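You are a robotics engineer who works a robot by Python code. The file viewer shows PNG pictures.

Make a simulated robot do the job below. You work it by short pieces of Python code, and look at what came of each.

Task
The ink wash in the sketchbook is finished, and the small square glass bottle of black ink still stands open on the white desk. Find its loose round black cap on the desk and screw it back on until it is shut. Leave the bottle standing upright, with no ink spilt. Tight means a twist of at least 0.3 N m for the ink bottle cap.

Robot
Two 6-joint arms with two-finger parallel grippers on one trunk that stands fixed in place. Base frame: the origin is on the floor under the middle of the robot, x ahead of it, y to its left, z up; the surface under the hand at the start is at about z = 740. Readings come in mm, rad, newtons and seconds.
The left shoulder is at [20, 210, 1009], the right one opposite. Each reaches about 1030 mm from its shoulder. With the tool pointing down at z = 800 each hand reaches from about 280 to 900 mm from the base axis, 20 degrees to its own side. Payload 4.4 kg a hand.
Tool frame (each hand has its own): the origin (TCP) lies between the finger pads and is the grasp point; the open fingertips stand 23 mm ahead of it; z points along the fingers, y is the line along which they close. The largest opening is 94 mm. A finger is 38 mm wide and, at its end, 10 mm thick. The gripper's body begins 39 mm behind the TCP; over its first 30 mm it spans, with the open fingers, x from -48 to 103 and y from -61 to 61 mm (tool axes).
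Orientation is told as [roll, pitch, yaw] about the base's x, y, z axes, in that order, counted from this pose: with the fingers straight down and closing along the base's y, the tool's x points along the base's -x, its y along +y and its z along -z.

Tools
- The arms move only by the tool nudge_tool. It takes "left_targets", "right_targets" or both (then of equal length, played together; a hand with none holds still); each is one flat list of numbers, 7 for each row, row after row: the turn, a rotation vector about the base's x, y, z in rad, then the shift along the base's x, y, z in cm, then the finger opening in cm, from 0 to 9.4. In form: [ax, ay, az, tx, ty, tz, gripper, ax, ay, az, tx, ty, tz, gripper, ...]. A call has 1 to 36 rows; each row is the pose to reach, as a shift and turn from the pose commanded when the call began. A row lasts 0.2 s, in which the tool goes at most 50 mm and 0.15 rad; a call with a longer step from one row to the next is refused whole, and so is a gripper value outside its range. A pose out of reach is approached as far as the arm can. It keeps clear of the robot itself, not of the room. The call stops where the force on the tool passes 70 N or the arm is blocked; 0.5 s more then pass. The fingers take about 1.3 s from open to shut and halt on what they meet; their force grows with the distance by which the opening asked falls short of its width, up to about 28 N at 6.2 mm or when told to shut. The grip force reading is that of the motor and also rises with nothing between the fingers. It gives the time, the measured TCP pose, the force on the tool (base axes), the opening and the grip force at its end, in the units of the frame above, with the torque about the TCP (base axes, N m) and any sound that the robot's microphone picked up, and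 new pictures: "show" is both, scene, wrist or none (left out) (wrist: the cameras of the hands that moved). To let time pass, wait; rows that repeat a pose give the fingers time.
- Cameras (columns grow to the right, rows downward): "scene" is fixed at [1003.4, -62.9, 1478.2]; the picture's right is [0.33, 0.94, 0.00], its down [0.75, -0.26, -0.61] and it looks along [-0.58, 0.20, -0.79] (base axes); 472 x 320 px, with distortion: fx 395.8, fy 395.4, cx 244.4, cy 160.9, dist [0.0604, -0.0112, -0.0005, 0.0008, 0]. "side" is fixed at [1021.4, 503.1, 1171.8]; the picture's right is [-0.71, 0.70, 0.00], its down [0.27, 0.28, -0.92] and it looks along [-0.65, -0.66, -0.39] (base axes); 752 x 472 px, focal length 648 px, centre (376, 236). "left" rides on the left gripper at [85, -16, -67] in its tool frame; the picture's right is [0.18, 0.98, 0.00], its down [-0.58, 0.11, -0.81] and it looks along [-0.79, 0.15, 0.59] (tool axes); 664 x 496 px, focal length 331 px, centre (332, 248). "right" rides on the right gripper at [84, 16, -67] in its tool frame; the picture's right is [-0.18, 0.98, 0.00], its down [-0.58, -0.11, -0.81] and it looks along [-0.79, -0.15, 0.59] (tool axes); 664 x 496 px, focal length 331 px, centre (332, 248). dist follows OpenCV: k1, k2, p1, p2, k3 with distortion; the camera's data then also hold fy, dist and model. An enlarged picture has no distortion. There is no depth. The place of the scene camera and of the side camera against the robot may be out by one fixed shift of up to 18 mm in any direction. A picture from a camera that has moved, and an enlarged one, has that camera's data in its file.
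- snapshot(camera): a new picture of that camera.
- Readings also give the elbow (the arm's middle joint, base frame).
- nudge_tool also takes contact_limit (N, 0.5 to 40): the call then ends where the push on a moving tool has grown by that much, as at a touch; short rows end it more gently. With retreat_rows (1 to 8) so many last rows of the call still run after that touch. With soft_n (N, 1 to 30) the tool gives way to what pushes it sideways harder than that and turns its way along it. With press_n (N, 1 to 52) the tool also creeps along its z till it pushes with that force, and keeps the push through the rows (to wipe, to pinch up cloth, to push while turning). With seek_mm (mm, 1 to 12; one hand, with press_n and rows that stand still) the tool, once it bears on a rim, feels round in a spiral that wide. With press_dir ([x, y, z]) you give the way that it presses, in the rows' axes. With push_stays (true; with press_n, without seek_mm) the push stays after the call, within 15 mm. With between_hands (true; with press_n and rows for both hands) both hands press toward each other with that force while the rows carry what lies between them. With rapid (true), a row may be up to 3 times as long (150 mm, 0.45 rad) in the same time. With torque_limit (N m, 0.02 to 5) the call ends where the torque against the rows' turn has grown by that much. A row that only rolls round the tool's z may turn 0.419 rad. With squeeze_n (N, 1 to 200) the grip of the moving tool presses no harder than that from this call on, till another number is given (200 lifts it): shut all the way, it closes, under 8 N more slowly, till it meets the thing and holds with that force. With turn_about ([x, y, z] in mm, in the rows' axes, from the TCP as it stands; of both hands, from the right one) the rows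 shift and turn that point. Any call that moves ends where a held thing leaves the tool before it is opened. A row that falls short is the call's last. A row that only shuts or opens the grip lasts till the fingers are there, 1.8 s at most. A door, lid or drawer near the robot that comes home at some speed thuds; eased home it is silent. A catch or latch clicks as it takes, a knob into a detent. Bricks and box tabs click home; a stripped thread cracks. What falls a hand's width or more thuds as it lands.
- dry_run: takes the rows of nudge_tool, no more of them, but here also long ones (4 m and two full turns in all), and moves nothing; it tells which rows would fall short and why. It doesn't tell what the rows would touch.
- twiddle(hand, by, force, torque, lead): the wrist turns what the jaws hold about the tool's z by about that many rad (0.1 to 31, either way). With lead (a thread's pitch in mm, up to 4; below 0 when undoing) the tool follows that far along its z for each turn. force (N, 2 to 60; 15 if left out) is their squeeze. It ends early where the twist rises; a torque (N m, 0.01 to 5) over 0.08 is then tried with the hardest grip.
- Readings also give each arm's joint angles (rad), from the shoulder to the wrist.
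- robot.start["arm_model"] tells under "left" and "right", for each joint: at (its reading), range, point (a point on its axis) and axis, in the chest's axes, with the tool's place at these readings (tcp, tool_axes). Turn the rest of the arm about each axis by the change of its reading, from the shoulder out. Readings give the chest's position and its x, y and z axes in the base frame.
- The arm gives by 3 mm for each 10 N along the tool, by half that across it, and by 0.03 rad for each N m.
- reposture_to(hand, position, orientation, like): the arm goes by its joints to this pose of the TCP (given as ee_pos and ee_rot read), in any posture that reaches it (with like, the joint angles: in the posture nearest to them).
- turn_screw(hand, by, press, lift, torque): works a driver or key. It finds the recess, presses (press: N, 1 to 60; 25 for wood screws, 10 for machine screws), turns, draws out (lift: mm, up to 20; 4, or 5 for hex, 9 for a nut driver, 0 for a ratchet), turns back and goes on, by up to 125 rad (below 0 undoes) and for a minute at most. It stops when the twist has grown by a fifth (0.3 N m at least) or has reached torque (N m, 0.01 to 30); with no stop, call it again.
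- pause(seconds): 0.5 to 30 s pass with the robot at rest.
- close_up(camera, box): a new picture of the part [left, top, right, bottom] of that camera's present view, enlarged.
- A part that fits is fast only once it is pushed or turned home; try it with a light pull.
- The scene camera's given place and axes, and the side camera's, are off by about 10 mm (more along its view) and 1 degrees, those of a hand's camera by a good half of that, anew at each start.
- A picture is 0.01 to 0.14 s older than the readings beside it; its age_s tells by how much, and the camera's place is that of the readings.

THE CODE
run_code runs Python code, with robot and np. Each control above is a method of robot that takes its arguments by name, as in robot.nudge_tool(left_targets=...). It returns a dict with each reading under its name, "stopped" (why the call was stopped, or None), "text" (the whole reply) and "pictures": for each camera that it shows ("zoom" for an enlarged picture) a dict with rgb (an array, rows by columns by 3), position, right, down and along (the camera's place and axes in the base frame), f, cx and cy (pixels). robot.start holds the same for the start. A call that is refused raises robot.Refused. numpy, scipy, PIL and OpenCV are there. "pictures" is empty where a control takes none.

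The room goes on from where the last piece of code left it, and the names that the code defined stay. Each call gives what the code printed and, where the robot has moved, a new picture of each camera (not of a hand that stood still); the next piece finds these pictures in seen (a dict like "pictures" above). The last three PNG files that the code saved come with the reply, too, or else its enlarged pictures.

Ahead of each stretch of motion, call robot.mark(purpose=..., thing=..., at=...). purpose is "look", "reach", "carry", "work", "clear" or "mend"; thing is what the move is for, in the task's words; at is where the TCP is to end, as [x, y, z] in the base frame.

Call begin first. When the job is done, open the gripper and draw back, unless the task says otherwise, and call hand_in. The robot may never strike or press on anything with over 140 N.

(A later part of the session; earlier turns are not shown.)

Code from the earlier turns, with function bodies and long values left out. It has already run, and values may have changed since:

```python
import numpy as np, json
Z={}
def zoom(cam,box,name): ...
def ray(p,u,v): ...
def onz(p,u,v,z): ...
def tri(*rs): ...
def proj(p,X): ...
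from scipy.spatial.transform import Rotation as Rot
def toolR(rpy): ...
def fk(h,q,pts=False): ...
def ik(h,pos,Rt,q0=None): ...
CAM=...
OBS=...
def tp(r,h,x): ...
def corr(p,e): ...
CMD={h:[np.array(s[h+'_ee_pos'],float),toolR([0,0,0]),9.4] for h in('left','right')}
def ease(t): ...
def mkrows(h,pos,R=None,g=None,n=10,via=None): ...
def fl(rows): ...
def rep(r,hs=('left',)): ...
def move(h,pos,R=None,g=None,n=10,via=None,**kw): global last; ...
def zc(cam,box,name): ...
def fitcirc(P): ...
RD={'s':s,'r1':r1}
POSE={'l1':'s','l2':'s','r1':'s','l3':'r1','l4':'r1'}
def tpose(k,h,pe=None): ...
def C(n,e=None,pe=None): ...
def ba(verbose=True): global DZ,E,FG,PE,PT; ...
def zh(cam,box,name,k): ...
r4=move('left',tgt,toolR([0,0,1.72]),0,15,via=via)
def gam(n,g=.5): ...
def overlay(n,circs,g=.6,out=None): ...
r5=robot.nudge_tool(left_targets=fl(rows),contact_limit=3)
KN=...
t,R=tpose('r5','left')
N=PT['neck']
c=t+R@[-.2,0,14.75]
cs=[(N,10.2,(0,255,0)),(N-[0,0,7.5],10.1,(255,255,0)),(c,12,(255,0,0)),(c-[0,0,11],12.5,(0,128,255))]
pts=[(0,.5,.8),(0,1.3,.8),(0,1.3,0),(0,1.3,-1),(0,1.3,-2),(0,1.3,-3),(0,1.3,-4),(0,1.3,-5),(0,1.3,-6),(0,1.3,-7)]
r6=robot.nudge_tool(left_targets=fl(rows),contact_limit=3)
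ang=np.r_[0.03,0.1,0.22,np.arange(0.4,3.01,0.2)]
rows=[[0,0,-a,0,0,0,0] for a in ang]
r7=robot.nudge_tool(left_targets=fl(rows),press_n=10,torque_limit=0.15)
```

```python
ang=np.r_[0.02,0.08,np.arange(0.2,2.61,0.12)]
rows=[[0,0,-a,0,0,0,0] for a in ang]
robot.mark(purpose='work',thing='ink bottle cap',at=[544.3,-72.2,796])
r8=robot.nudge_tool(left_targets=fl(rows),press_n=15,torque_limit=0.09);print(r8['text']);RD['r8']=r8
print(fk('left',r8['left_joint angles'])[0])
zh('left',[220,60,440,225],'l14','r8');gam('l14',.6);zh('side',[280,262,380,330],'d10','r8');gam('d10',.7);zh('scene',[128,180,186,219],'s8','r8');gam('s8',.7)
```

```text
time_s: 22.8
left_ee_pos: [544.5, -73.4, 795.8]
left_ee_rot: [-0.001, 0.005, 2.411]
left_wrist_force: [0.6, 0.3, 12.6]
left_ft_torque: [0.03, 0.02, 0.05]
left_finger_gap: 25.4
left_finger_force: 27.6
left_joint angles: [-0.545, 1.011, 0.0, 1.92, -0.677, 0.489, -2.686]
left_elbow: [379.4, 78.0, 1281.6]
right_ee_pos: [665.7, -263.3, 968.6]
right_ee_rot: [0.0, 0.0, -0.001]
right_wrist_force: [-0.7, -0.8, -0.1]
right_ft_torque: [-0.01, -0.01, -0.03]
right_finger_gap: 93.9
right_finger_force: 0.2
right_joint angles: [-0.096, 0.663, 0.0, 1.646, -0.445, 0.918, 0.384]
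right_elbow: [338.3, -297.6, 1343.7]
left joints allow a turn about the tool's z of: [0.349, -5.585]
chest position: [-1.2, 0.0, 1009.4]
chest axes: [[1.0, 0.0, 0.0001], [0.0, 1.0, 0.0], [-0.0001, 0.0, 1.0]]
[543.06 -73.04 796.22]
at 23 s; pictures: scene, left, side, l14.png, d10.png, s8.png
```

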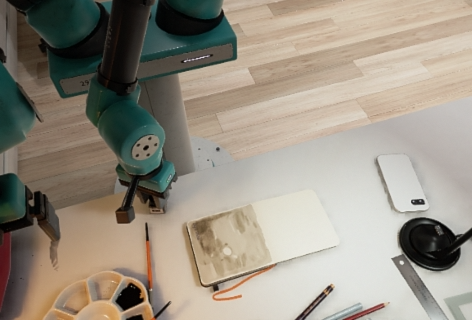

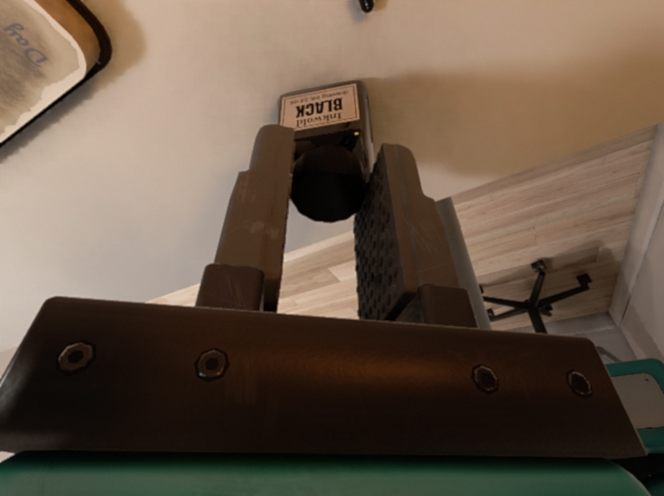

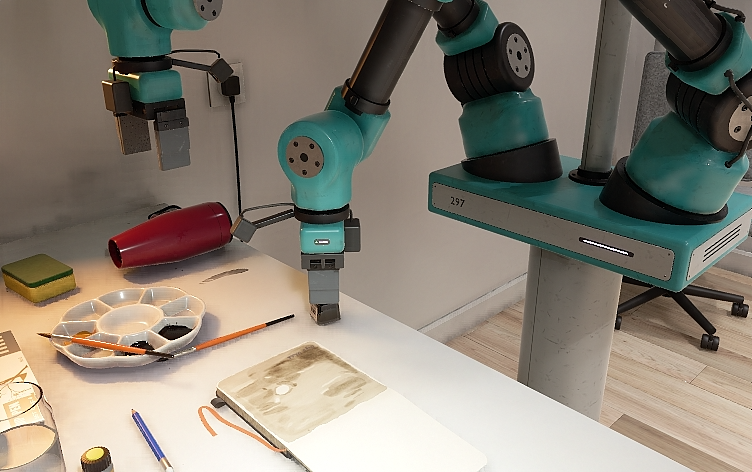

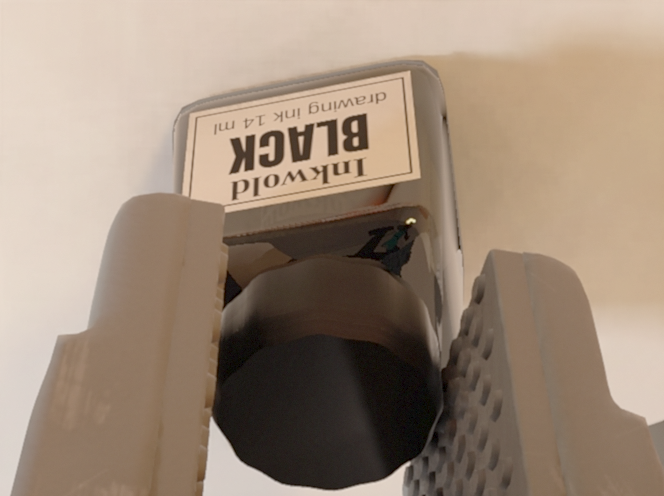

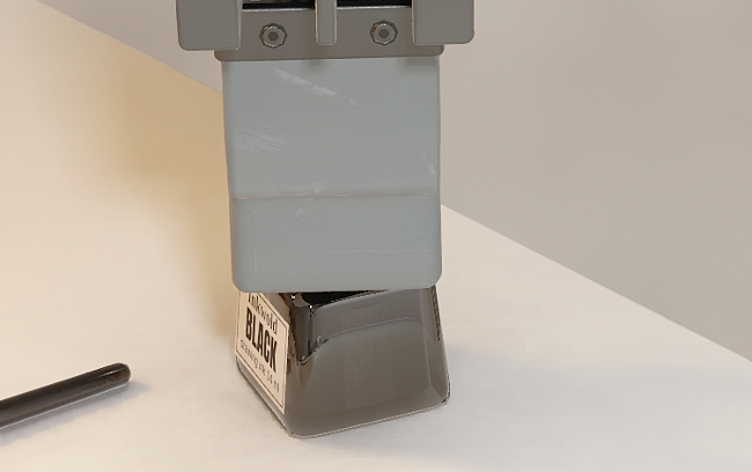

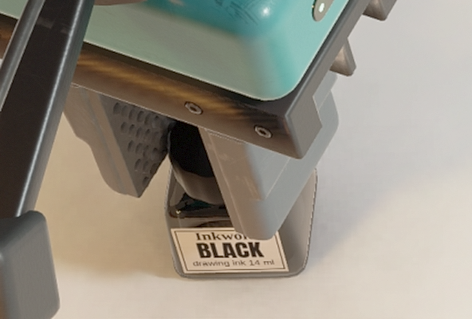

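```python
q=robot.snapshot(camera='side');print(q['text']);print(q.keys())
```

```text
taken
dict_keys(['stopped', 'text', 'taken', 'pictures'])
at 23 s; pictures: none, as the robot has not moved
```

```python
r9=robot.pause(seconds=0.5);rep(r9);print(fk('left',r9['left_joint angles'])[0])
```

```text
t 23.3 stopped None
left ('ee_pos', [544.4, -73.4, 795.8]) ('ee_rot', [-0.001, 0.006, 2.411]) ('wrist_force', [0.7, 0.9, 12.6]) ('ft_torque', [0.01, 0.05, 0.01]) ('finger_gap', 25.4) ('finger_force', 27.7) ('joint angles', [-0.545, 1.011, 0.0, 1.92, -0.677, 0.489, -2.686])
[543.06 -73.04 796.22]
at 23 s; pictures: scene, side
```

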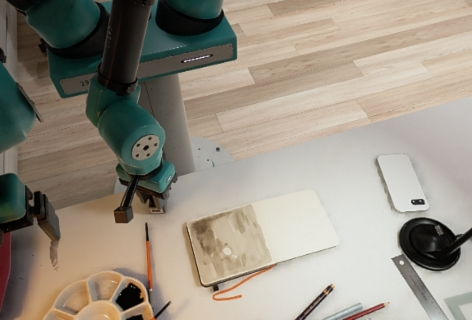

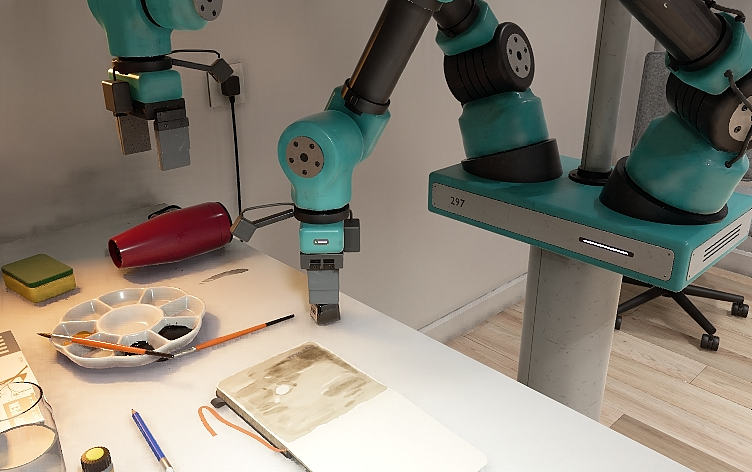

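```python
robot.mark(purpose='work',thing='ink bottle cap',at=[544.4,-73.2,796])
ra=robot.nudge_tool(left_targets=[0,0,0,0,0,0.17,0, 0,0,0,0,0,0.34,0]);rep(ra);za=fk('left',ra['left_joint angles'])[0];print(za)
if za[2]<797.3:
    rows=[[0,0,0,0,0,0,3.6]]+[[0,0,2.618*ease(i/10),0,0,0.03*ease(i/10),3.6] for i in range(1,11)]
    rb=robot.nudge_tool(left_targets=fl(rows));rep(rb);RD['rb']=rb;print(fk('left',rb['left_joint angles'])[0])
    zh('left',[220,60,440,225],'l15','rb');gam('l15',.6);zh('side',[280,262,380,330],'d11','rb');gam('d11',.7)
```

```text
t 24.1 stopped None
left ('ee_pos', [544.5, -73.4, 795.9]) ('ee_rot', [0.0, 0.001, 2.401]) ('wrist_force', [-0.1, 0.6, 5.7]) ('ft_torque', [-0.01, 0.03, 0.0]) ('finger_gap', 25.4) ('finger_force', 28.0) ('joint angles', [-0.545, 1.011, 0.0, 1.916, -0.67, 0.492, -2.702])
[543.9  -73.17 796.83]
t 27.2 stopped None
left ('ee_pos', [545.2, -70.9, 794.6]) ('ee_rot', [0.003, 0.002, -1.265]) ('wrist_force', [-0.4, 0.1, -0.5]) ('ft_torque', [-0.03, 0.01, 0.01]) ('finger_gap', 36.3) ('finger_force', 0.1) ('joint angles', [-0.543, 1.014, 0.0, 1.918, -0.679, 0.492, -0.075])
[543.61 -72.29 794.65]
at 27 s; pictures: scene, left, side, l15.png, d11.png
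```

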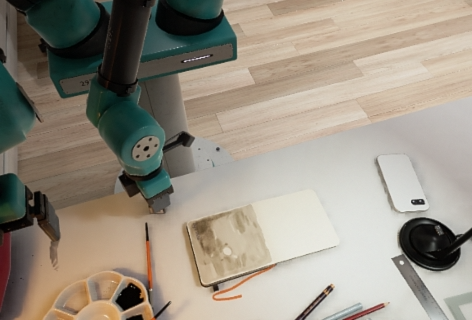

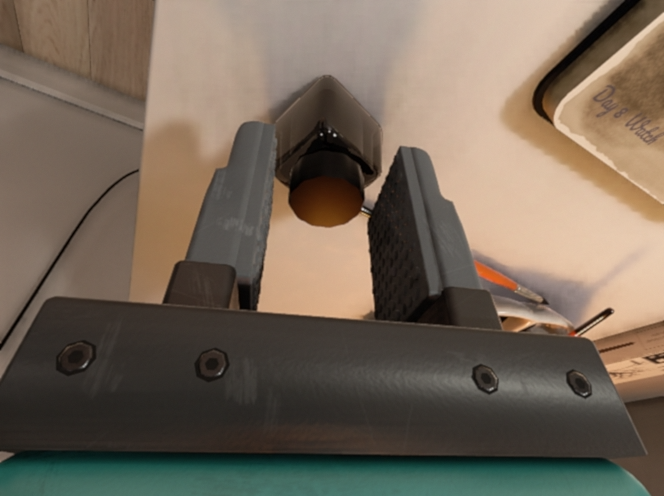

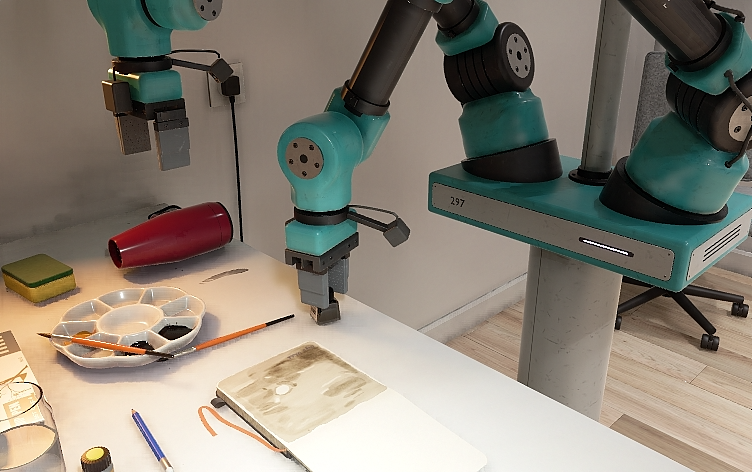

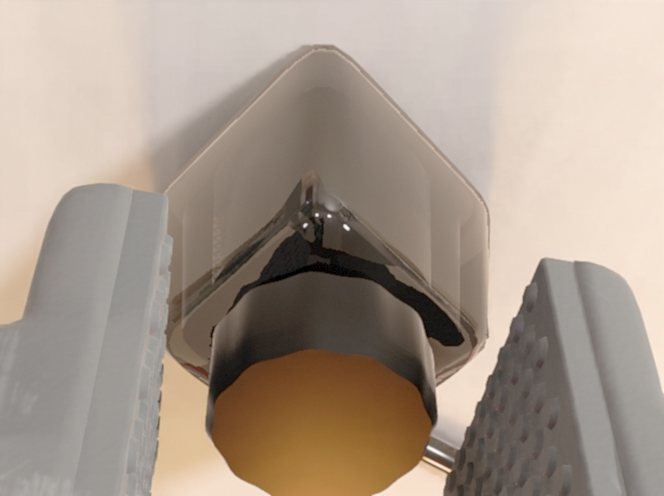

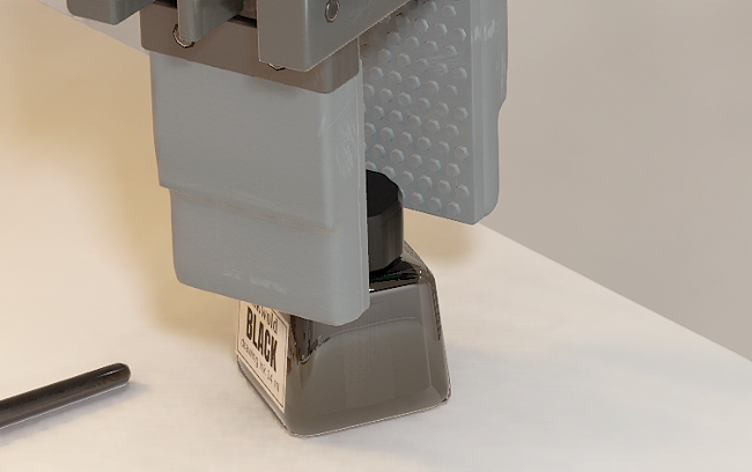

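```python
top15=[(315,349),(372,356),(416,383),(436,421),(425,459),(389,486),(232,468),(211,431),(220,392),(256,361)]
t,R=tpose('rb','left')
for dz in (12.5,13,13.5,14):
    P=np.array([onz(C('l15'),u,v,t[2]-dz) for u,v in top15]);c,r,e=fitcirc(P);print(dz,c-t[:2],r,e,R.T@(np.r_[c,t[2]-dz]-t))
# side: finger corners vs cap edge
a=onz(C('d11'),369,308,t[2]-23);b=onz(C('d11'),472,224,t[2]-23);print(a,b,(a+b)/2-R@[18.5,0,23]-t)
o,d=ray(C('d11'),403,225);n=np.array([-d[1],d[0]]);n/=np.linalg.norm(n);print(n,(t[:2]-o[:2])@n)
```

```text
12.5 [-0.3 -0.2] 11.995987379871243 0.18508644513493888 [-0.12 -0.39 12.5 ]
13 [-0.06 -0.66] 12.075217436132379 0.1863088880232483 [-0.63 -0.3  13.  ]
13.5 [ 0.18 -1.11] 12.154447492344316 0.18753133091153704 [-1.14 -0.21 13.5 ]
14 [ 0.42 -1.57] 12.233677548586853 0.18875377379985134 [-1.65 -0.12 14.  ]
[558.2  -47.77 771.6 ] [522.14 -59.34 771.6 ] [ 0.49 -0.36 -0.04]
[ 0.76 -0.65] 11.761249756803258
at 27 s; pictures: none, as the robot has not moved
```

```python
robot.mark(purpose='work',thing='ink bottle cap',at=[544.6,-72.8,795.3])
rc=robot.nudge_tool(left_targets=[0,0,0,0,-0.06,0.1,3.0, 0,0,0,0,-0.06,0.1,0]);rep(rc);print(fk('left',rc['left_joint angles'])[0])
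ang=np.r_[0.005,0.02,0.05,np.arange(0.1,1.11,0.1)]
rows=[[0,0,-a,0,0,0,0] for a in ang]
rd=robot.nudge_tool(left_targets=fl(rows),press_n=16,torque_limit=0.13);rep(rd);RD['rd']=rd
print(fk('left',rd['left_joint angles'])[0])
zh('left',[220,70,440,235],'l16','rd');gam('l16',.6);zh('side',[280,262,380,330],'d12','rd');gam('d12',.7);zh('scene',[128,180,186,219],'s9','rd');gam('s9',.7)
```

```text
t 27.9 stopped None
left ('ee_pos', [543.9, -72.9, 795.1]) ('ee_rot', [0.003, 0.002, -1.265]) ('wrist_force', [-0.3, 0.6, -0.5]) ('ft_torque', [-0.03, 0.03, -0.02]) ('finger_gap', 25.2) ('finger_force', 28.7) ('joint angles', [-0.545, 1.012, 0.0, 1.918, -0.675, 0.494, -0.075])
[543.2  -72.76 796.01]
t 30.1 stopped stopped in row 8 (left hand): the torque grew by the amount asked; the commanded pose is now the measured one
left ('ee_pos', [546.6, -74.8, 794.5]) ('ee_rot', [0.003, 0.001, -1.649]) ('wrist_force', [-1.3, 0.2, 2.1]) ('ft_torque', [-0.02, -0.04, -0.01]) ('finger_gap', 25.2) ('finger_force', 27.8) ('joint angles', [-0.543, 1.016, 0.0, 1.913, -0.672, 0.494, -0.466])
[544.41 -72.88 794.34]
at 30 s; pictures: scene, left, side, l16.png, d12.png, s9.png
```

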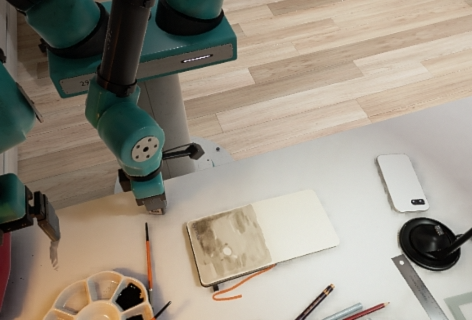

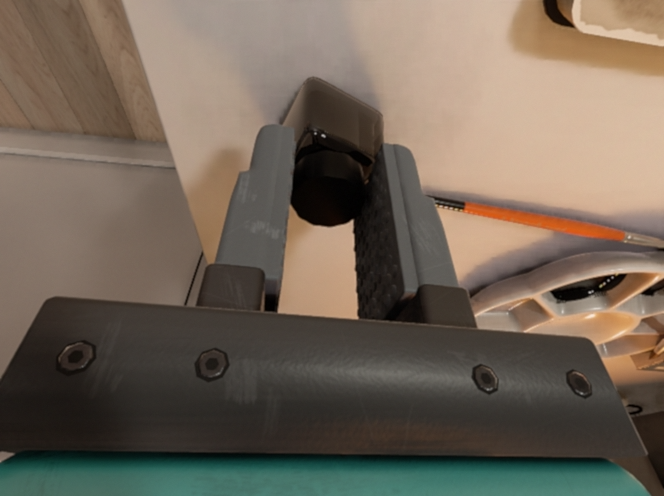

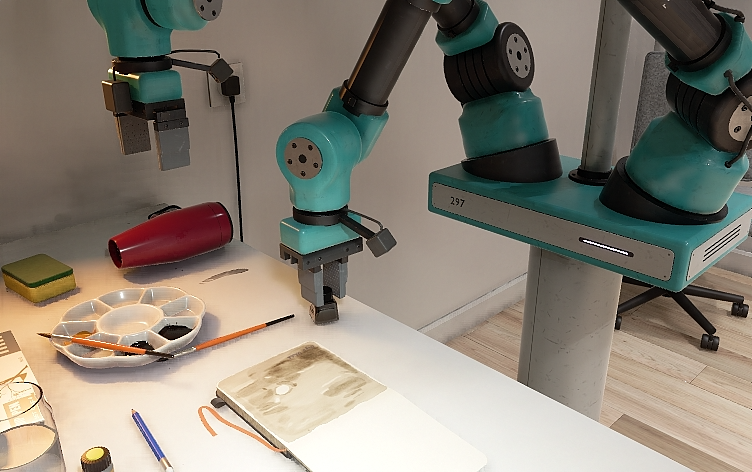

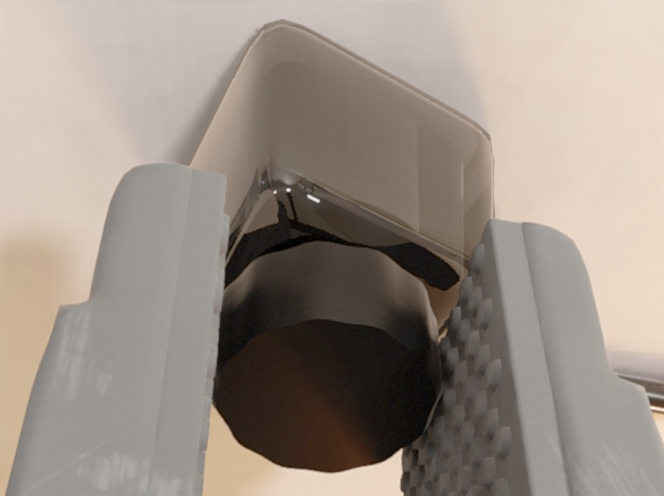

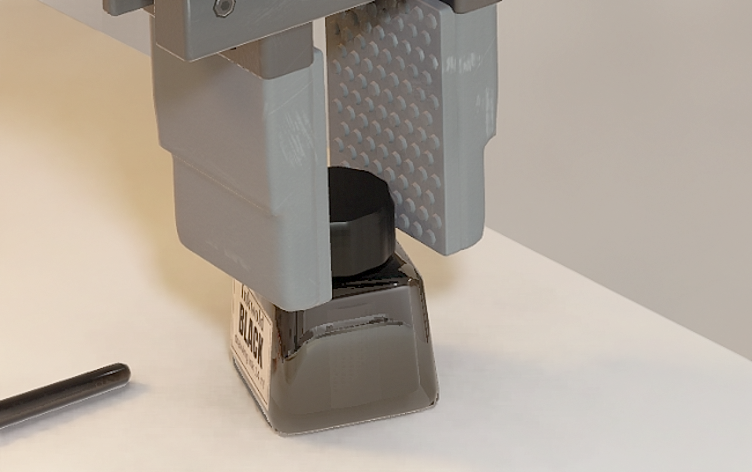

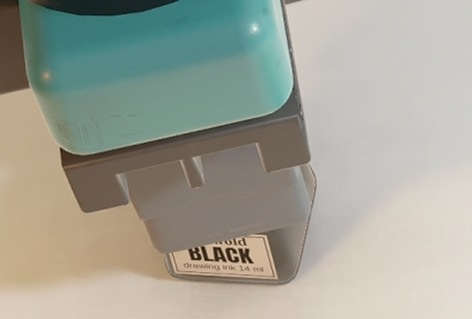

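```python
a=onz(C('s9'),174.5,272,PT['labBL'][2]);b=onz(C('s9'),278,278,PT['labBR'][2]);print(a,b,np.degrees(np.arctan2(*(b-a)[1::-1])))
a0,b0=PT['labBL'],PT['labBR'];print('start',np.degrees(np.arctan2(*(b0-a0)[1::-1])))
a=onz(C('l16'),305,26,741);b=onz(C('l16'),470,116,741);print(a,b,np.degrees(np.arctan2(*(b-a)[1::-1]))+90)
a=onz(C('d12'),288,435,739.5);b=onz(C('d12'),428,408,739.5);print(a,b,np.degrees(np.arctan2(*(a-b)[1::-1]))+90)
a=onz(C('d6'),308,436,739.5);b=onz(C('d6'),444,404,739.5);print('start',a,b,np.degrees(np.arctan2(*(a-b)[1::-1]))+90)
Z['D']=seen['side'];CAM['D']='side'
print('tumbler',onz(C('D'),222,224,778),onz(C('D'),116,253,768),'palette',onz(C('D'),130,318,762),onz(C('D'),200,300,762))
print('edge',onz(C('D'),245,243,739.5),onz(C('D'),690,470,739.5))
az=np.radians(72);zt=np.array([np.cos(az),np.sin(az),0]);xt=np.array([0,0,1.]);RH=np.array([xt,np.cross(zt,xt),zt]).T
B=np.array([545.3,-73,832.]);pg=B-12*zt
via=[[600,-250,930],B-110*zt+[0,0,10]]
rows,_=mkrows('right',B-45*zt,RH,6,26,via=via)
q=np.array(rd['right_joint angles'])
for rw in rows[1::3]:
    p=CMD['right'][0]+rw[3:6]*10;R=Rot.from_rotvec(rw[:3]).as_matrix()@CMD['right'][1]
    q,cst=ik('right',p,R,q);J=fk('right',q,True)[2];print(p,q,'wrist',J[5],'elbow',J[3],'cam',p+R@[90,16,-70])
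print(robot.dry_run(right_targets=fl(rows))['text'])
```

```text
[556.1  -92.89 744.82] [566.53 -68.4  744.62] 66.92778885794735
start 71.94203063036639
[542.1  -55.18 741.  ] [563.7  -64.18 741.  ] 67.35903741269502
[564.47 -65.62 739.5 ] [538.65 -54.56 739.5 ] 66.82652910212876
start [561.98 -62.65 739.5 ] [535.43 -53.55 739.5 ] 71.07947880527625
tumbler [ 507.67 -382.78  778.  ] [ 678.31 -414.45  768.  ] palette [ 749.12 -216.73  762.  ] [ 659.78 -197.    762.  ]
edge [ 477.32 -365.09  739.5 ] [485.48 388.05 739.5 ]
[ 662.46 -262.58  966.51] [-0.09  0.67 -0.    1.63 -0.41  0.93  0.38] wrist [ 665.5  -266.9  1143.43] elbow [ 339.46 -300.11 1340.23] cam [ 574.1  -246.14 1038.47]
[ 646.18 -257.85  956.05] [-0.06  0.67 -0.    1.62 -0.24  0.97  0.37] wrist [ 662.19 -283.48 1130.46] elbow [ 342.02 -306.85 1335.79] cam [ 566.16 -240.51 1037.  ]
[ 619.25 -246.06  936.32] [-0.02  0.69 -0.    1.62  0.02  1.01  0.37] wrist [ 650.01 -307.57 1099.41] elbow [ 346.79 -320.13 1326.68] cam [ 554.06 -231.48 1030.1 ]
[ 587.03 -225.56  909.21] [0.05 0.71 0.   1.65 0.32 1.04 0.36] wrist [ 623.95 -329.89 1047.34] elbow [ 354.72 -339.04 1310.84] cam [ 540.84 -221.17 1014.57]
[ 557.21 -198.02  880.03] [ 0.13  0.76 -0.    1.72  0.66  1.05  0.32] wrist [ 585.02 -340.44  981.38] elbow [ 367.36 -360.34 1285.54] cam [ 529.56 -211.47  990.99]
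[ 536.9  -168.03  855.49] [ 0.21  0.83 -0.    1.79  0.99  1.08  0.25] wrist [ 541.76 -334.01  916.78] elbow [ 383.74 -379.05 1251.43] cam [ 522.67 -202.93  964.28]
[ 528.89 -141.28  840.02] [ 0.25  0.91 -0.    1.85  1.28  1.14  0.19] wrist [ 505.64 -314.51  867.93] elbow [ 399.77 -389.9  1216.36] cam [ 521.17 -195.45  941.32]
[ 529.61 -122.67  833.42] [0.27 0.96 0.   1.89 1.47 1.21 0.16] wrist [ 483.77 -293.49  840.49] elbow [ 411.3  -392.13 1191.34] cam [ 523.33 -189.67  926.84]
[ 531.39 -115.8   832.  ] [0.27 0.98 0.   1.9  1.54 1.23 0.16] wrist [ 476.7  -284.14  832.02] elbow [ 415.62 -391.43 1182.46] cam [ 524.98 -187.32  922.  ]
every row is in reach
at 30 s; pictures: scene, side
```

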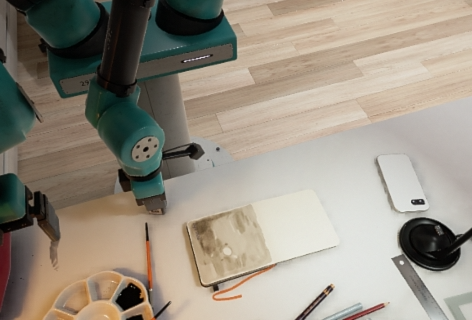

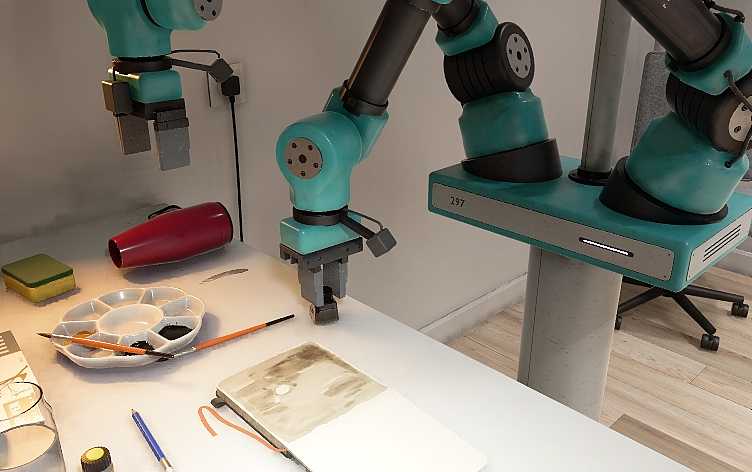

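```python
t,R=tpose('s','right')
for uv in[(645,92),(686,45),(588,42),(222,207),(287,200)]:
    o,d=ray(C('dr'),*uv);o=R.T@(o-t);d=R.T@d;yy=29 if uv[0]>500 else 16;print(uv,o+d*(yy-o[1])/d[1])
robot.mark(purpose='carry',thing='ink bottle',at=[545.3,-73,800])
re_=robot.nudge_tool(left_targets=fl([[0,0,0,0,0,z,0] for z in(.1,.3,.5,.6)]));rep(re_);RD['re']=re_
print(fk('left',re_['left_joint angles'])[0])
zh('left',[220,70,440,235],'l17','re');gam('l17',.6);zh('side',[280,262,380,330],'d13','re');gam('d13',.7)
```

```text
(645, 92) [ 94.57  29.   -67.38]
(686, 45) [111.92  29.   -80.98]
(588, 42) [ 75.03  29.   -85.76]
(222, 207) [-47.97  16.   -47.85]
(287, 200) [-27.42  16.   -47.  ]
t 31.3 stopped None
left ('ee_pos', [546.3, -73.8, 800.3]) ('ee_rot', [0.003, 0.003, -1.649]) ('wrist_force', [-0.3, -0.1, 0.3]) ('ft_torque', [0.0, -0.01, 0.02]) ('finger_gap', 25.2) ('finger_force', 28.1) ('joint angles', [-0.548, 1.007, 0.0, 1.909, -0.656, 0.504, -0.48])
[545.15 -73.74 800.67]
at 31 s; pictures: scene, left, side, l17.png, d13.png
```

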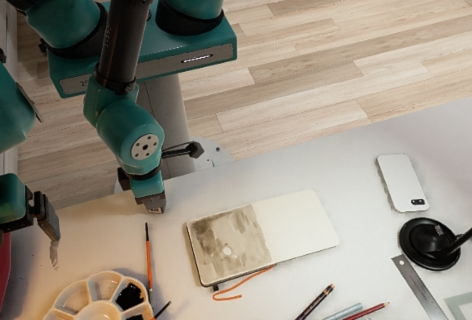

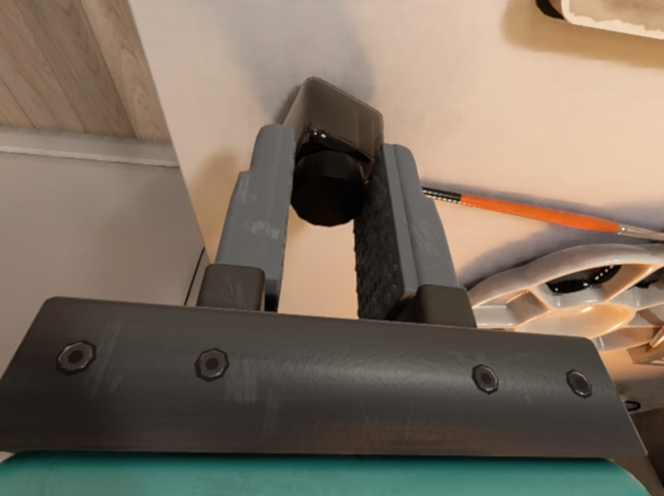

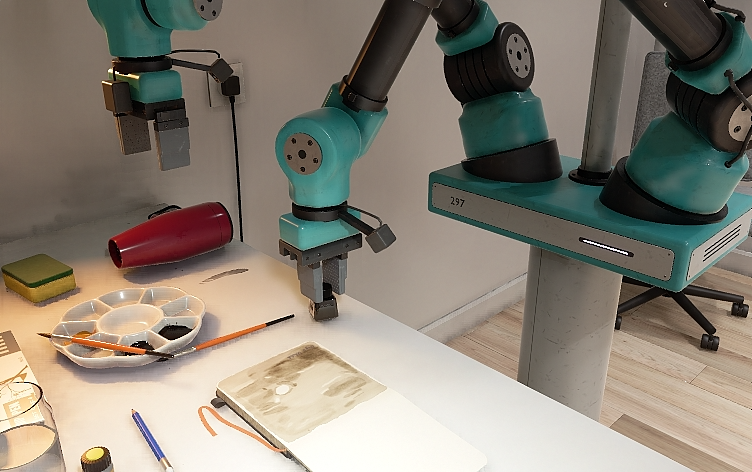

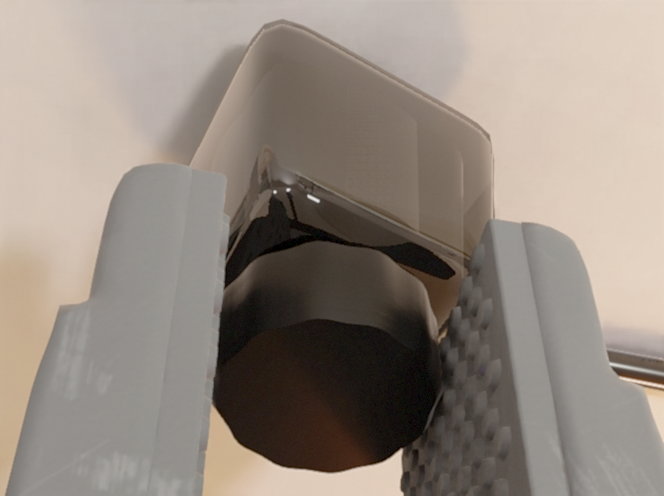

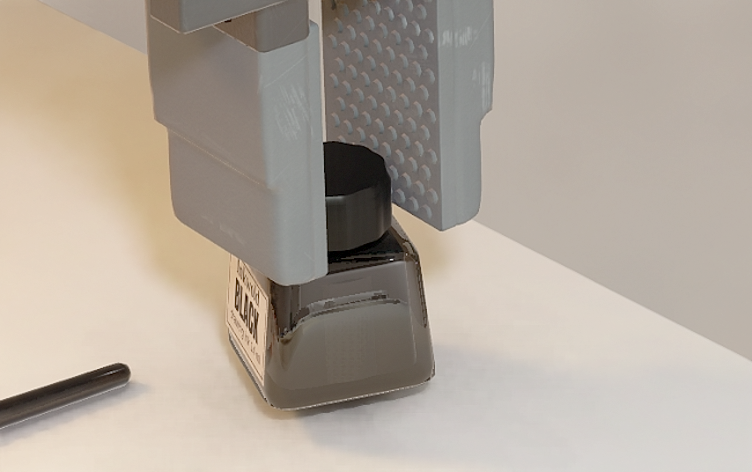

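```python
az=np.radians(67);zt=np.array([np.cos(az),np.sin(az),0]);RH=np.array([xt,np.cross(zt,xt),zt]).T
B=np.array([546.2,-73.8,842.])
via=[[590,-225,945],B-85*zt+[0,0,3]];n=26
rr,cR=mkrows('right',B-12*zt,RH,5.6,n,via=via)
rl=np.array([[0,0,0,0,0,9.4*ease(min(1,i/14)),0] for i in range(1,n+1)])
q=np.array(rd['right_joint angles']);mind=1e9
for rw in rr:
    p=CMD['right'][0]+rw[3:6]*10;R=Rot.from_rotvec(rw[:3]).as_matrix()@CMD['right'][1]
    q,cst=ik('right',p,R,q);J=fk('right',q,True)[2]
    T=np.linspace([508,-383,778],[678,-414,768],20);mind=min(mind,np.linalg.norm(T-J[5],axis=1).min())
    d=p+R[:,2]*23-B
    if np.linalg.norm(d)<110: print('tip rel',RH.T@d,'gap',round(rw[6],1),'cam rel',RH.T@(p+R@[95,16,-67]-B))
print('wrist to tumbler axis',mind)
tx=robot.dry_run(left_targets=fl(rl),right_targets=fl(rr))['text'];print(tx)
```

```text
tip rel [ 40.83  50.54 -80.38] gap 7.5 cam rel [ 166.09   24.96 -112.62]
tip rel [ 32.91  38.88 -71.82] gap 7.3 cam rel [ 158.04   21.11 -109.34]
tip rel [ 25.55  28.6  -62.82] gap 7.1 cam rel [ 149.6    18.02 -106.17]
tip rel [ 18.95  19.87 -53.54] gap 6.9 cam rel [ 141.06   15.67 -103.06]
tip rel [ 13.29  12.77 -44.15] gap 6.7 cam rel [132.72  14.04 -99.97]
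tip rel [  8.67   7.31 -34.85] gap 6.5 cam rel [124.86  13.07 -96.87]
tip rel [  5.12   3.41 -25.83] gap 6.3 cam rel [117.73  12.67 -93.77]
tip rel [  2.61   0.9  -17.32] gap 6.1 cam rel [111.5   12.76 -90.69]
tip rel [ 1.01 -0.46 -9.52] gap 6.0 cam rel [106.27  13.21 -87.72]
tip rel [ 0.16 -0.94 -2.67] gap 5.8 cam rel [102.09  13.88 -84.96]
tip rel [-0.16 -0.85  3.02] gap 5.7 cam rel [ 98.93  14.64 -82.56]
tip rel [-0.16 -0.49  7.33] gap 5.7 cam rel [ 96.73  15.33 -80.66]
tip rel [-0.05 -0.14 10.05] gap 5.6 cam rel [ 95.43  15.82 -79.43]
tip rel [ 0. -0. 11.] gap 5.6 cam rel [ 95.  16. -79.]
wrist to tumbler axis 139.44874806702055
every row is in reach
at 31 s; pictures: scene, side
```

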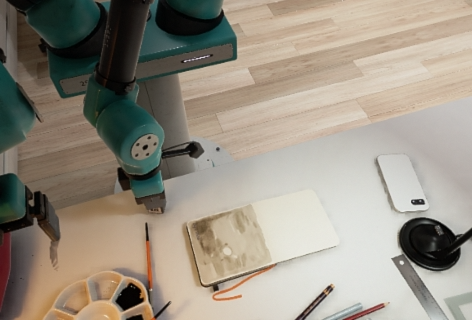

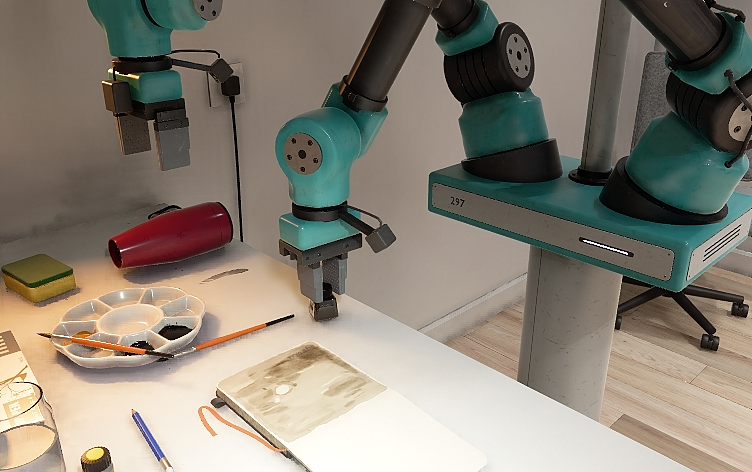

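```python
n=28;via=[[590,-215,945],B-95*zt+[0,0,5],B-60*zt+[0,0,-2]]
rr,cR=mkrows('right',B-12*zt,RH,6.2,n,via=via)
rv=rr[-1,:3].copy()
for i in range(n): rr[i,:3]=rv*ease(min(1,(i+1)/25))
rl=np.array([[0,0,0,0,0,9.4*ease(min(1,i/13)),0] for i in range(1,n+1)])
def box(lo,hi,st=4):
    g=np.meshgrid(*[np.linspace(a,b,max(2,int((b-a)/st)+1)) for a,b in zip(lo,hi)]);return np.stack([x.ravel() for x in g],1)
def hand(gap,cy):
    h=gap/2;return np.vstack([box([-19,h,-25],[19,h+13,23]),box([-19,-h-13,-25],[19,-h,23]),box([-21,h,-40],[21,h+15,-22]),box([-21,-h-15,-40],[21,-h,-22]),box([-27,-54,-95],[27,54,-39],8),box([-48,-16,-85],[-27,16,-46],6),box([75,cy-15,-100],[112,cy+15,-66],6)])
from scipy.spatial import cKDTree
RL=toolR(re_['left_ee_rot']);pl=np.array(re_['left_ee_pos'])
LP=np.vstack([hand(25,-16)@RL.T+pl,box([-3,-17.5,-17.5],[27,17.5,17.5])@RH.T+B-[0,0,94]])
q=np.array(rd['right_joint angles']);mind=1e9;cl=[]
for rw,lw in zip(rr,rl):
    p=CMD['right'][0]+rw[3:6]*10;R=Rot.from_rotvec(rw[:3]).as_matrix()@CMD['right'][1]
    q,cst=ik('right',p,R,q);J=fk('right',q,True)[2];mind=min(mind,np.linalg.norm(T-J[5],axis=1).min())
    cl.append(cKDTree(LP+lw[3:6]*10).query(hand(rw[6]*10,16)@R.T+p)[0].min())
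print(np.array(cl),mind);tx=robot.dry_run(left_targets=fl(rl),right_targets=fl(rr))['text'];print(tx)
if min(cl)>8 and mind>125 and 'every row' in tx:
    robot.mark(purpose='reach',thing='ink bottle',at=[float(x) for x in B-12*zt])
    rf=robot.nudge_tool(left_targets=fl(rl),right_targets=fl(rr));CMD['right']=cR;rep(rf,('left','right'));RD['rf']=rf
    zh('left',[180,40,480,265],'l18','rf');gam('l18',.6);zh('side',[250,170,400,280],'d14','rf');gam('d14',.7);zh('right',[180,110,480,335],'r2','rf');gam('r2',.6)
```

```text
[118.9  114.08 106.6   97.05  86.2   75.18  65.38  56.24  47.77  40.63
  34.99  33.68  33.06  29.51  25.41  21.85  18.42  14.81  11.09   8.74
   8.12   9.21  10.05  10.54  10.65  10.61  10.36  10.37] 130.44370081790575
every row is in reach
t 37.5 stopped None
left ('ee_pos', [546.3, -73.5, 893.8]) ('ee_rot', [0.003, 0.003, -1.649]) ('wrist_force', [0.0, 0.3, 0.4]) ('ft_torque', [0.0, 0.0, -0.02]) ('finger_gap', 25.2) ('finger_force', 27.6) ('joint angles', [-0.604, 0.864, 0.0, 1.873, -0.478, 0.665, -0.628])
right ('ee_pos', [541.4, -81.3, 843.4]) ('ee_rot', [1.439, 1.566, -0.53]) ('wrist_force', [-0.8, 0.6, -0.1]) ('ft_torque', [0.0, -0.01, -0.02]) ('finger_gap', 63.7) ('finger_force', 0.1) ('joint angles', [0.216, 0.983, 0.0, 1.948, 1.7, 1.213, 0.075])
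at 38 s; pictures: scene, right, left, side, l18.png, d14.png, r2.png
```

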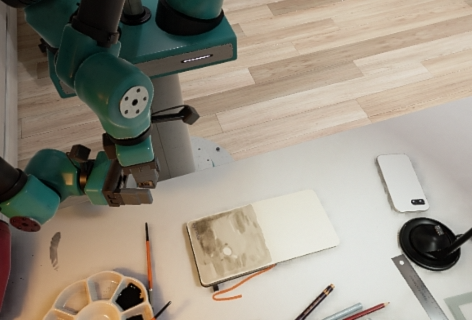

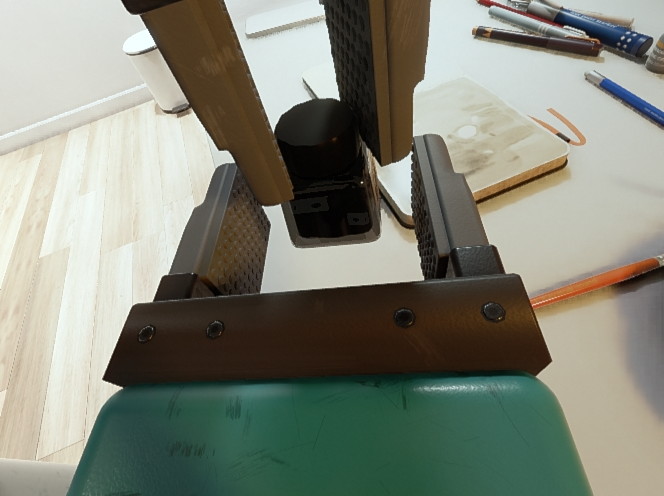

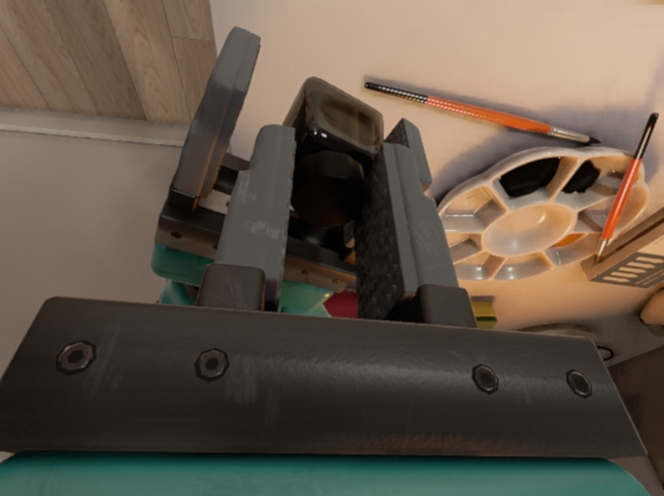

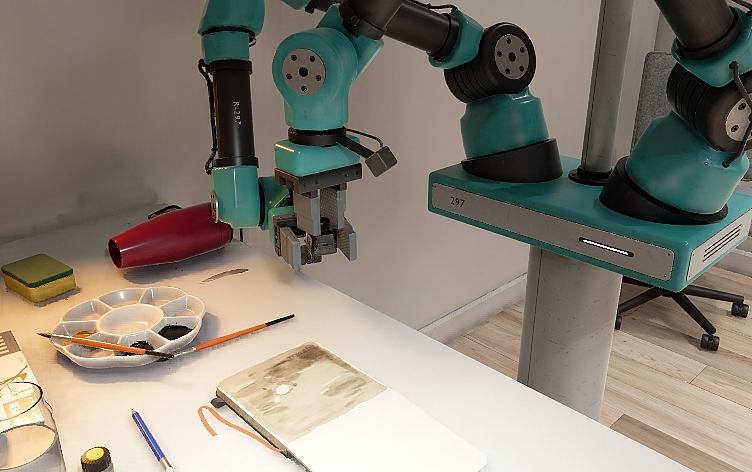

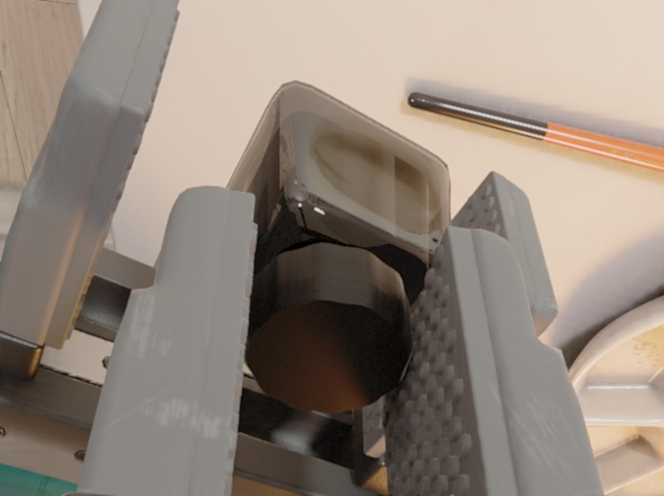

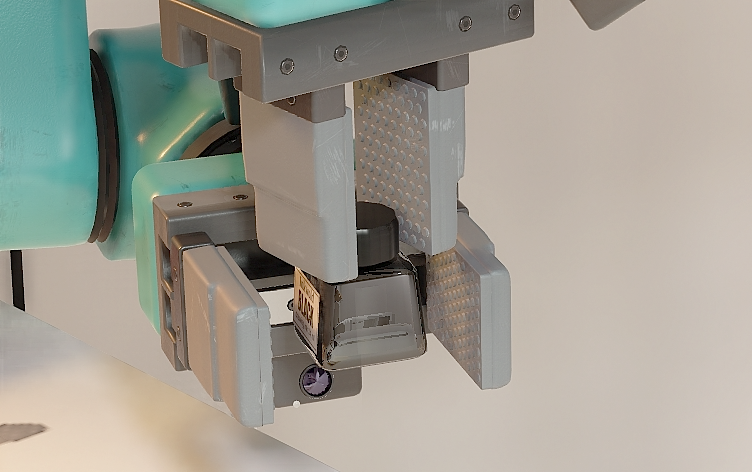

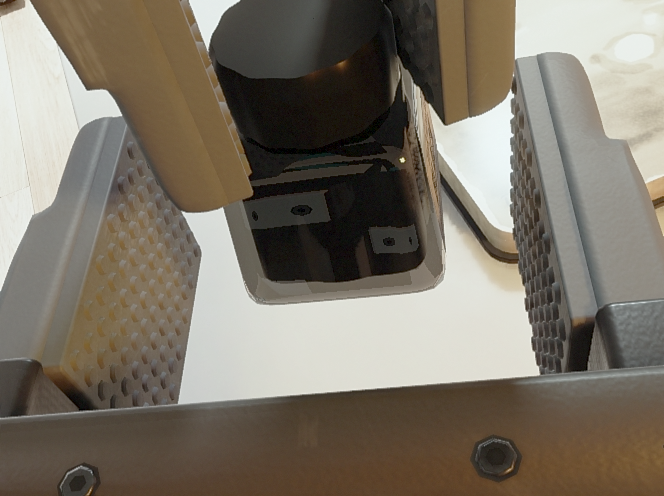

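```python
t,R=tpose('rf','right');tl,Rl=tpose('rf','left');print(R, R.T@(tl+Rl@[0,0,55.2]-t))
zb=tl[2]-55.2
for uv in[(268,305),(420,292),(243,285),(444,270)]: print('bottle',R.T@(onz(C('r2'),*uv,zb)-t))
for uv,dz in[((123,117),18.5),((515,58),18.5),((201,250),-18.5)]: print('finger',R.T@(onz(C('r2'),*uv,t[2]+dz)-t))
# from left camera
for uv,dz in[((493,172),-18.5)]: print('L finger',R.T@(onz(C('l18'),*uv,t[2]+dz)-t))
Z['l19']=seen['left'];CAM['l19']='left';POSE['l19']='rf';print('L finger',R.T@(onz(C('l19'),260,36,t[2]-18.5)-t))
for uv in[(281,88),(297,81),(440,157),(450,172)]: print('L bottle',R.T@(onz(C('l18'),*uv,zb+1)-t))
for uv,z in[((273,424),t[2]-18.5),((481,388),t[2]-18.5),((322,369),zb),((425,352),zb)]: print('side',R.T@(onz(C('d14'),*uv,z)-t))
```

```text
[[-0.    0.92  0.39]
 [ 0.   -0.39  0.92]
 [ 1.    0.   -0.  ]] [-4.8   1.57  9.3 ]
bottle [ -4.75 -10.68  -1.26]
bottle [-4.87 14.71 -1.85]
bottle [ -4.72 -15.39   3.61]
bottle [-4.89 18.92  2.14]
finger [ 18.66 -30.77  23.09]
finger [18.36 33.03 23.49]
finger [-18.34 -30.09  25.25]
L finger [-18.64  32.55  20.85]
L finger [-18.33 -33.23  21.53]
L bottle [ -3.72 -14.32  22.38]
L bottle [ -3.72 -12.57  24.62]
L bottle [-3.86 15.06 24.97]
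L bottle [-3.87 18.29 23.48]
side [-18.64  33.53  23.88]
side [-18.33 -31.86  22.65]
side [-4.87 17.12 20.71]
side [ -4.72 -15.09  20.24]
at 38 s; pictures: none, as the robot has not moved
```

```python
d=R[:,1]*0.11
robot.mark(purpose='reach',thing='ink bottle',at=[542.4,-81.7,843.4])
rg=robot.nudge_tool(right_targets=fl([[0,0,0,*d,5.0],[0,0,0,*d,4.0],[0,0,0,*d,0]]));rep(rg,('left','right'));RD['rg']=rg
CMD['right'][0]=CMD['right'][0]+d*10;CMD['right'][2]=0
zh('left',[220,70,440,235],'l20','rg');gam('l20',.6);zh('side',[250,170,400,280],'d15','rg');gam('d15',.7);zh('right',[200,70,460,265],'r3','rg');gam('r3',.6)
```

```text
t 38.6 stopped None
left ('ee_pos', [546.4, -73.6, 893.8]) ('ee_rot', [0.005, 0.001, -1.648]) ('wrist_force', [0.2, -0.6, -0.9]) ('ft_torque', [-0.01, -0.01, 0.04]) ('finger_gap', 25.2) ('finger_force', 28.2) ('joint angles', [-0.604, 0.864, 0.0, 1.873, -0.48, 0.665, -0.627])
right ('ee_pos', [541.4, -84.3, 843.6]) ('ee_rot', [-1.227, 1.565, 3.087]) ('wrist_force', [-0.4, 0.7, 0.6]) ('ft_torque', [-0.01, -0.01, -0.02]) ('finger_gap', 33.8) ('finger_force', 28.1) ('joint angles', [0.22, 0.983, 0.0, 1.943, 1.696, 1.213, 0.089])
at 39 s; pictures: scene, right, side, l20.png, d15.png, r3.png
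```

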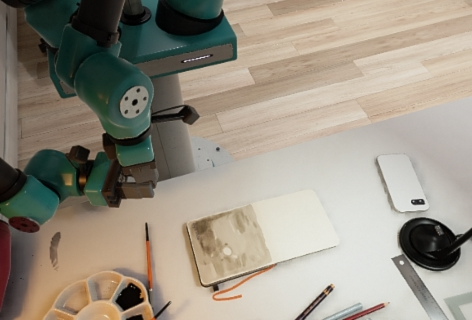

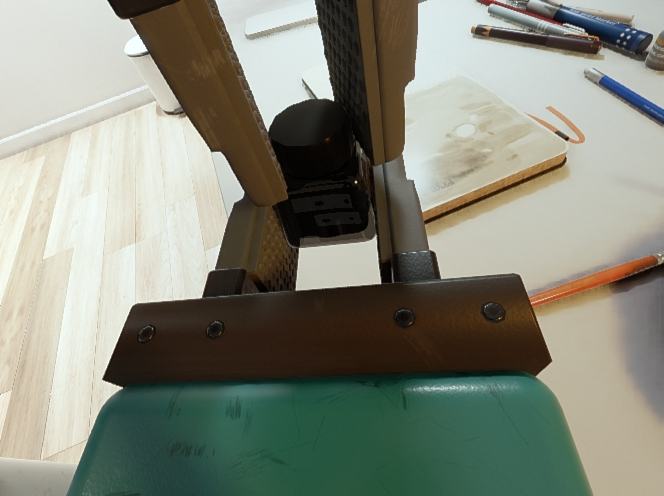

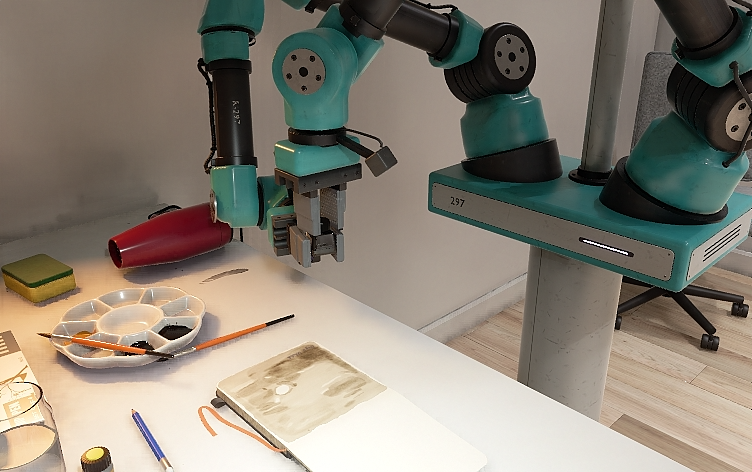

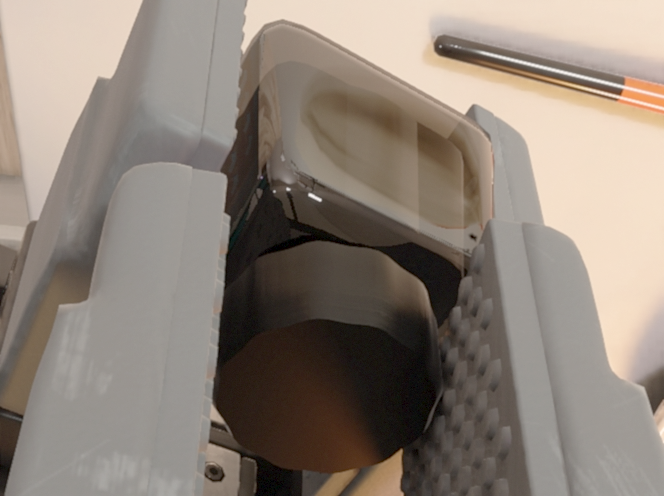

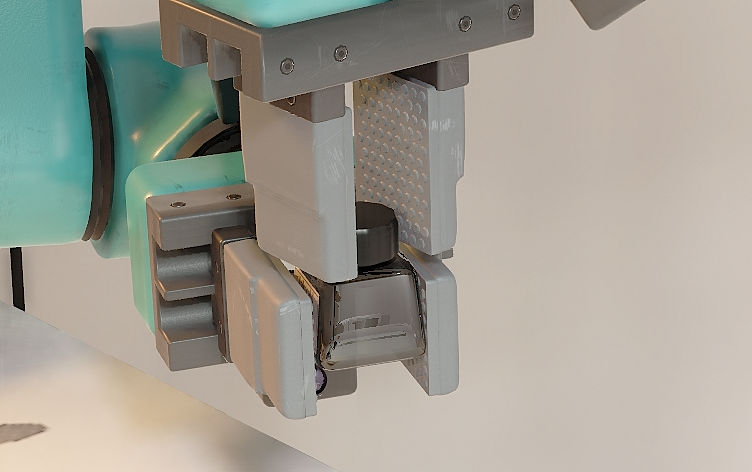

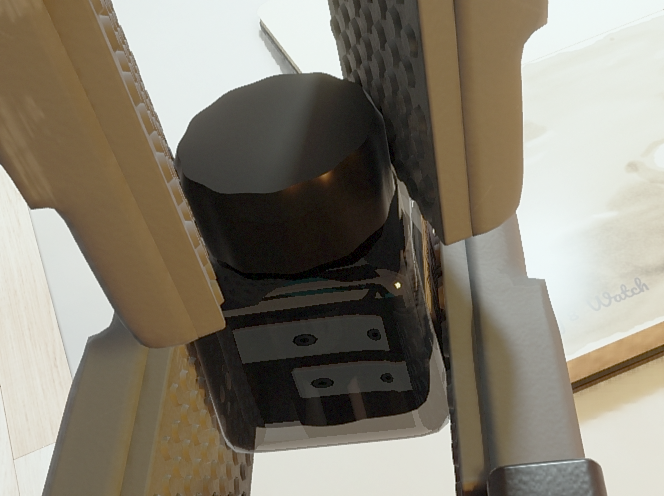

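```python
ang=np.arange(1,25)*0.025
rows=[[0,0,-a,0,0,-a*0.05,0] for a in ang]
robot.mark(purpose='work',thing='ink bottle cap',at=[546.4,-73.6,893.6])
rh=robot.nudge_tool(left_targets=fl(rows),torque_limit=0.39);rep(rh,('left','right'));RD['rh']=rh
print([l for l in rh['text'].split('\n') if not l.startswith(('left_','right_','chest'))])
zh('left',[220,70,440,235],'l21','rh');gam('l21',.6);zh('side',[250,170,400,280],'d16','rh');gam('d16',.7);zh('right',[200,70,460,265],'r4','rh');gam('r4',.6)
```

```text
t 43.5 stopped stopped in row 11 (left hand): the torque grew by the amount asked; the commanded pose is now the measured one
left ('ee_pos', [546.5, -73.7, 893.4]) ('ee_rot', [0.004, 0.001, -1.889]) ('wrist_force', [0.4, 0.6, -0.4]) ('ft_torque', [-0.03, -0.08, 0.21]) ('finger_gap', 25.2) ('finger_force', 27.9) ('joint angles', [-0.604, 0.864, 0.0, 1.874, -0.482, 0.66, -0.866])
right ('ee_pos', [541.4, -84.4, 843.3]) ('ee_rot', [0.643, 1.569, -1.347]) ('wrist_force', [-0.7, -0.2, -0.4]) ('ft_torque', [0.01, 0.01, -0.21]) ('finger_gap', 33.8) ('finger_force', 27.3) ('joint angles', [0.222, 0.983, 0.0, 1.953, 1.719, 1.213, 0.066])
['time_s: 43.5', "left joints allow a turn about the tool's z of: [2.094, -3.84]", 'stopped in row 11 (left hand): the torque grew by the amount asked; the commanded pose is now the measured one']
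at 44 s; pictures: scene, right, left, side, l21.png, d16.png, r4.png
```

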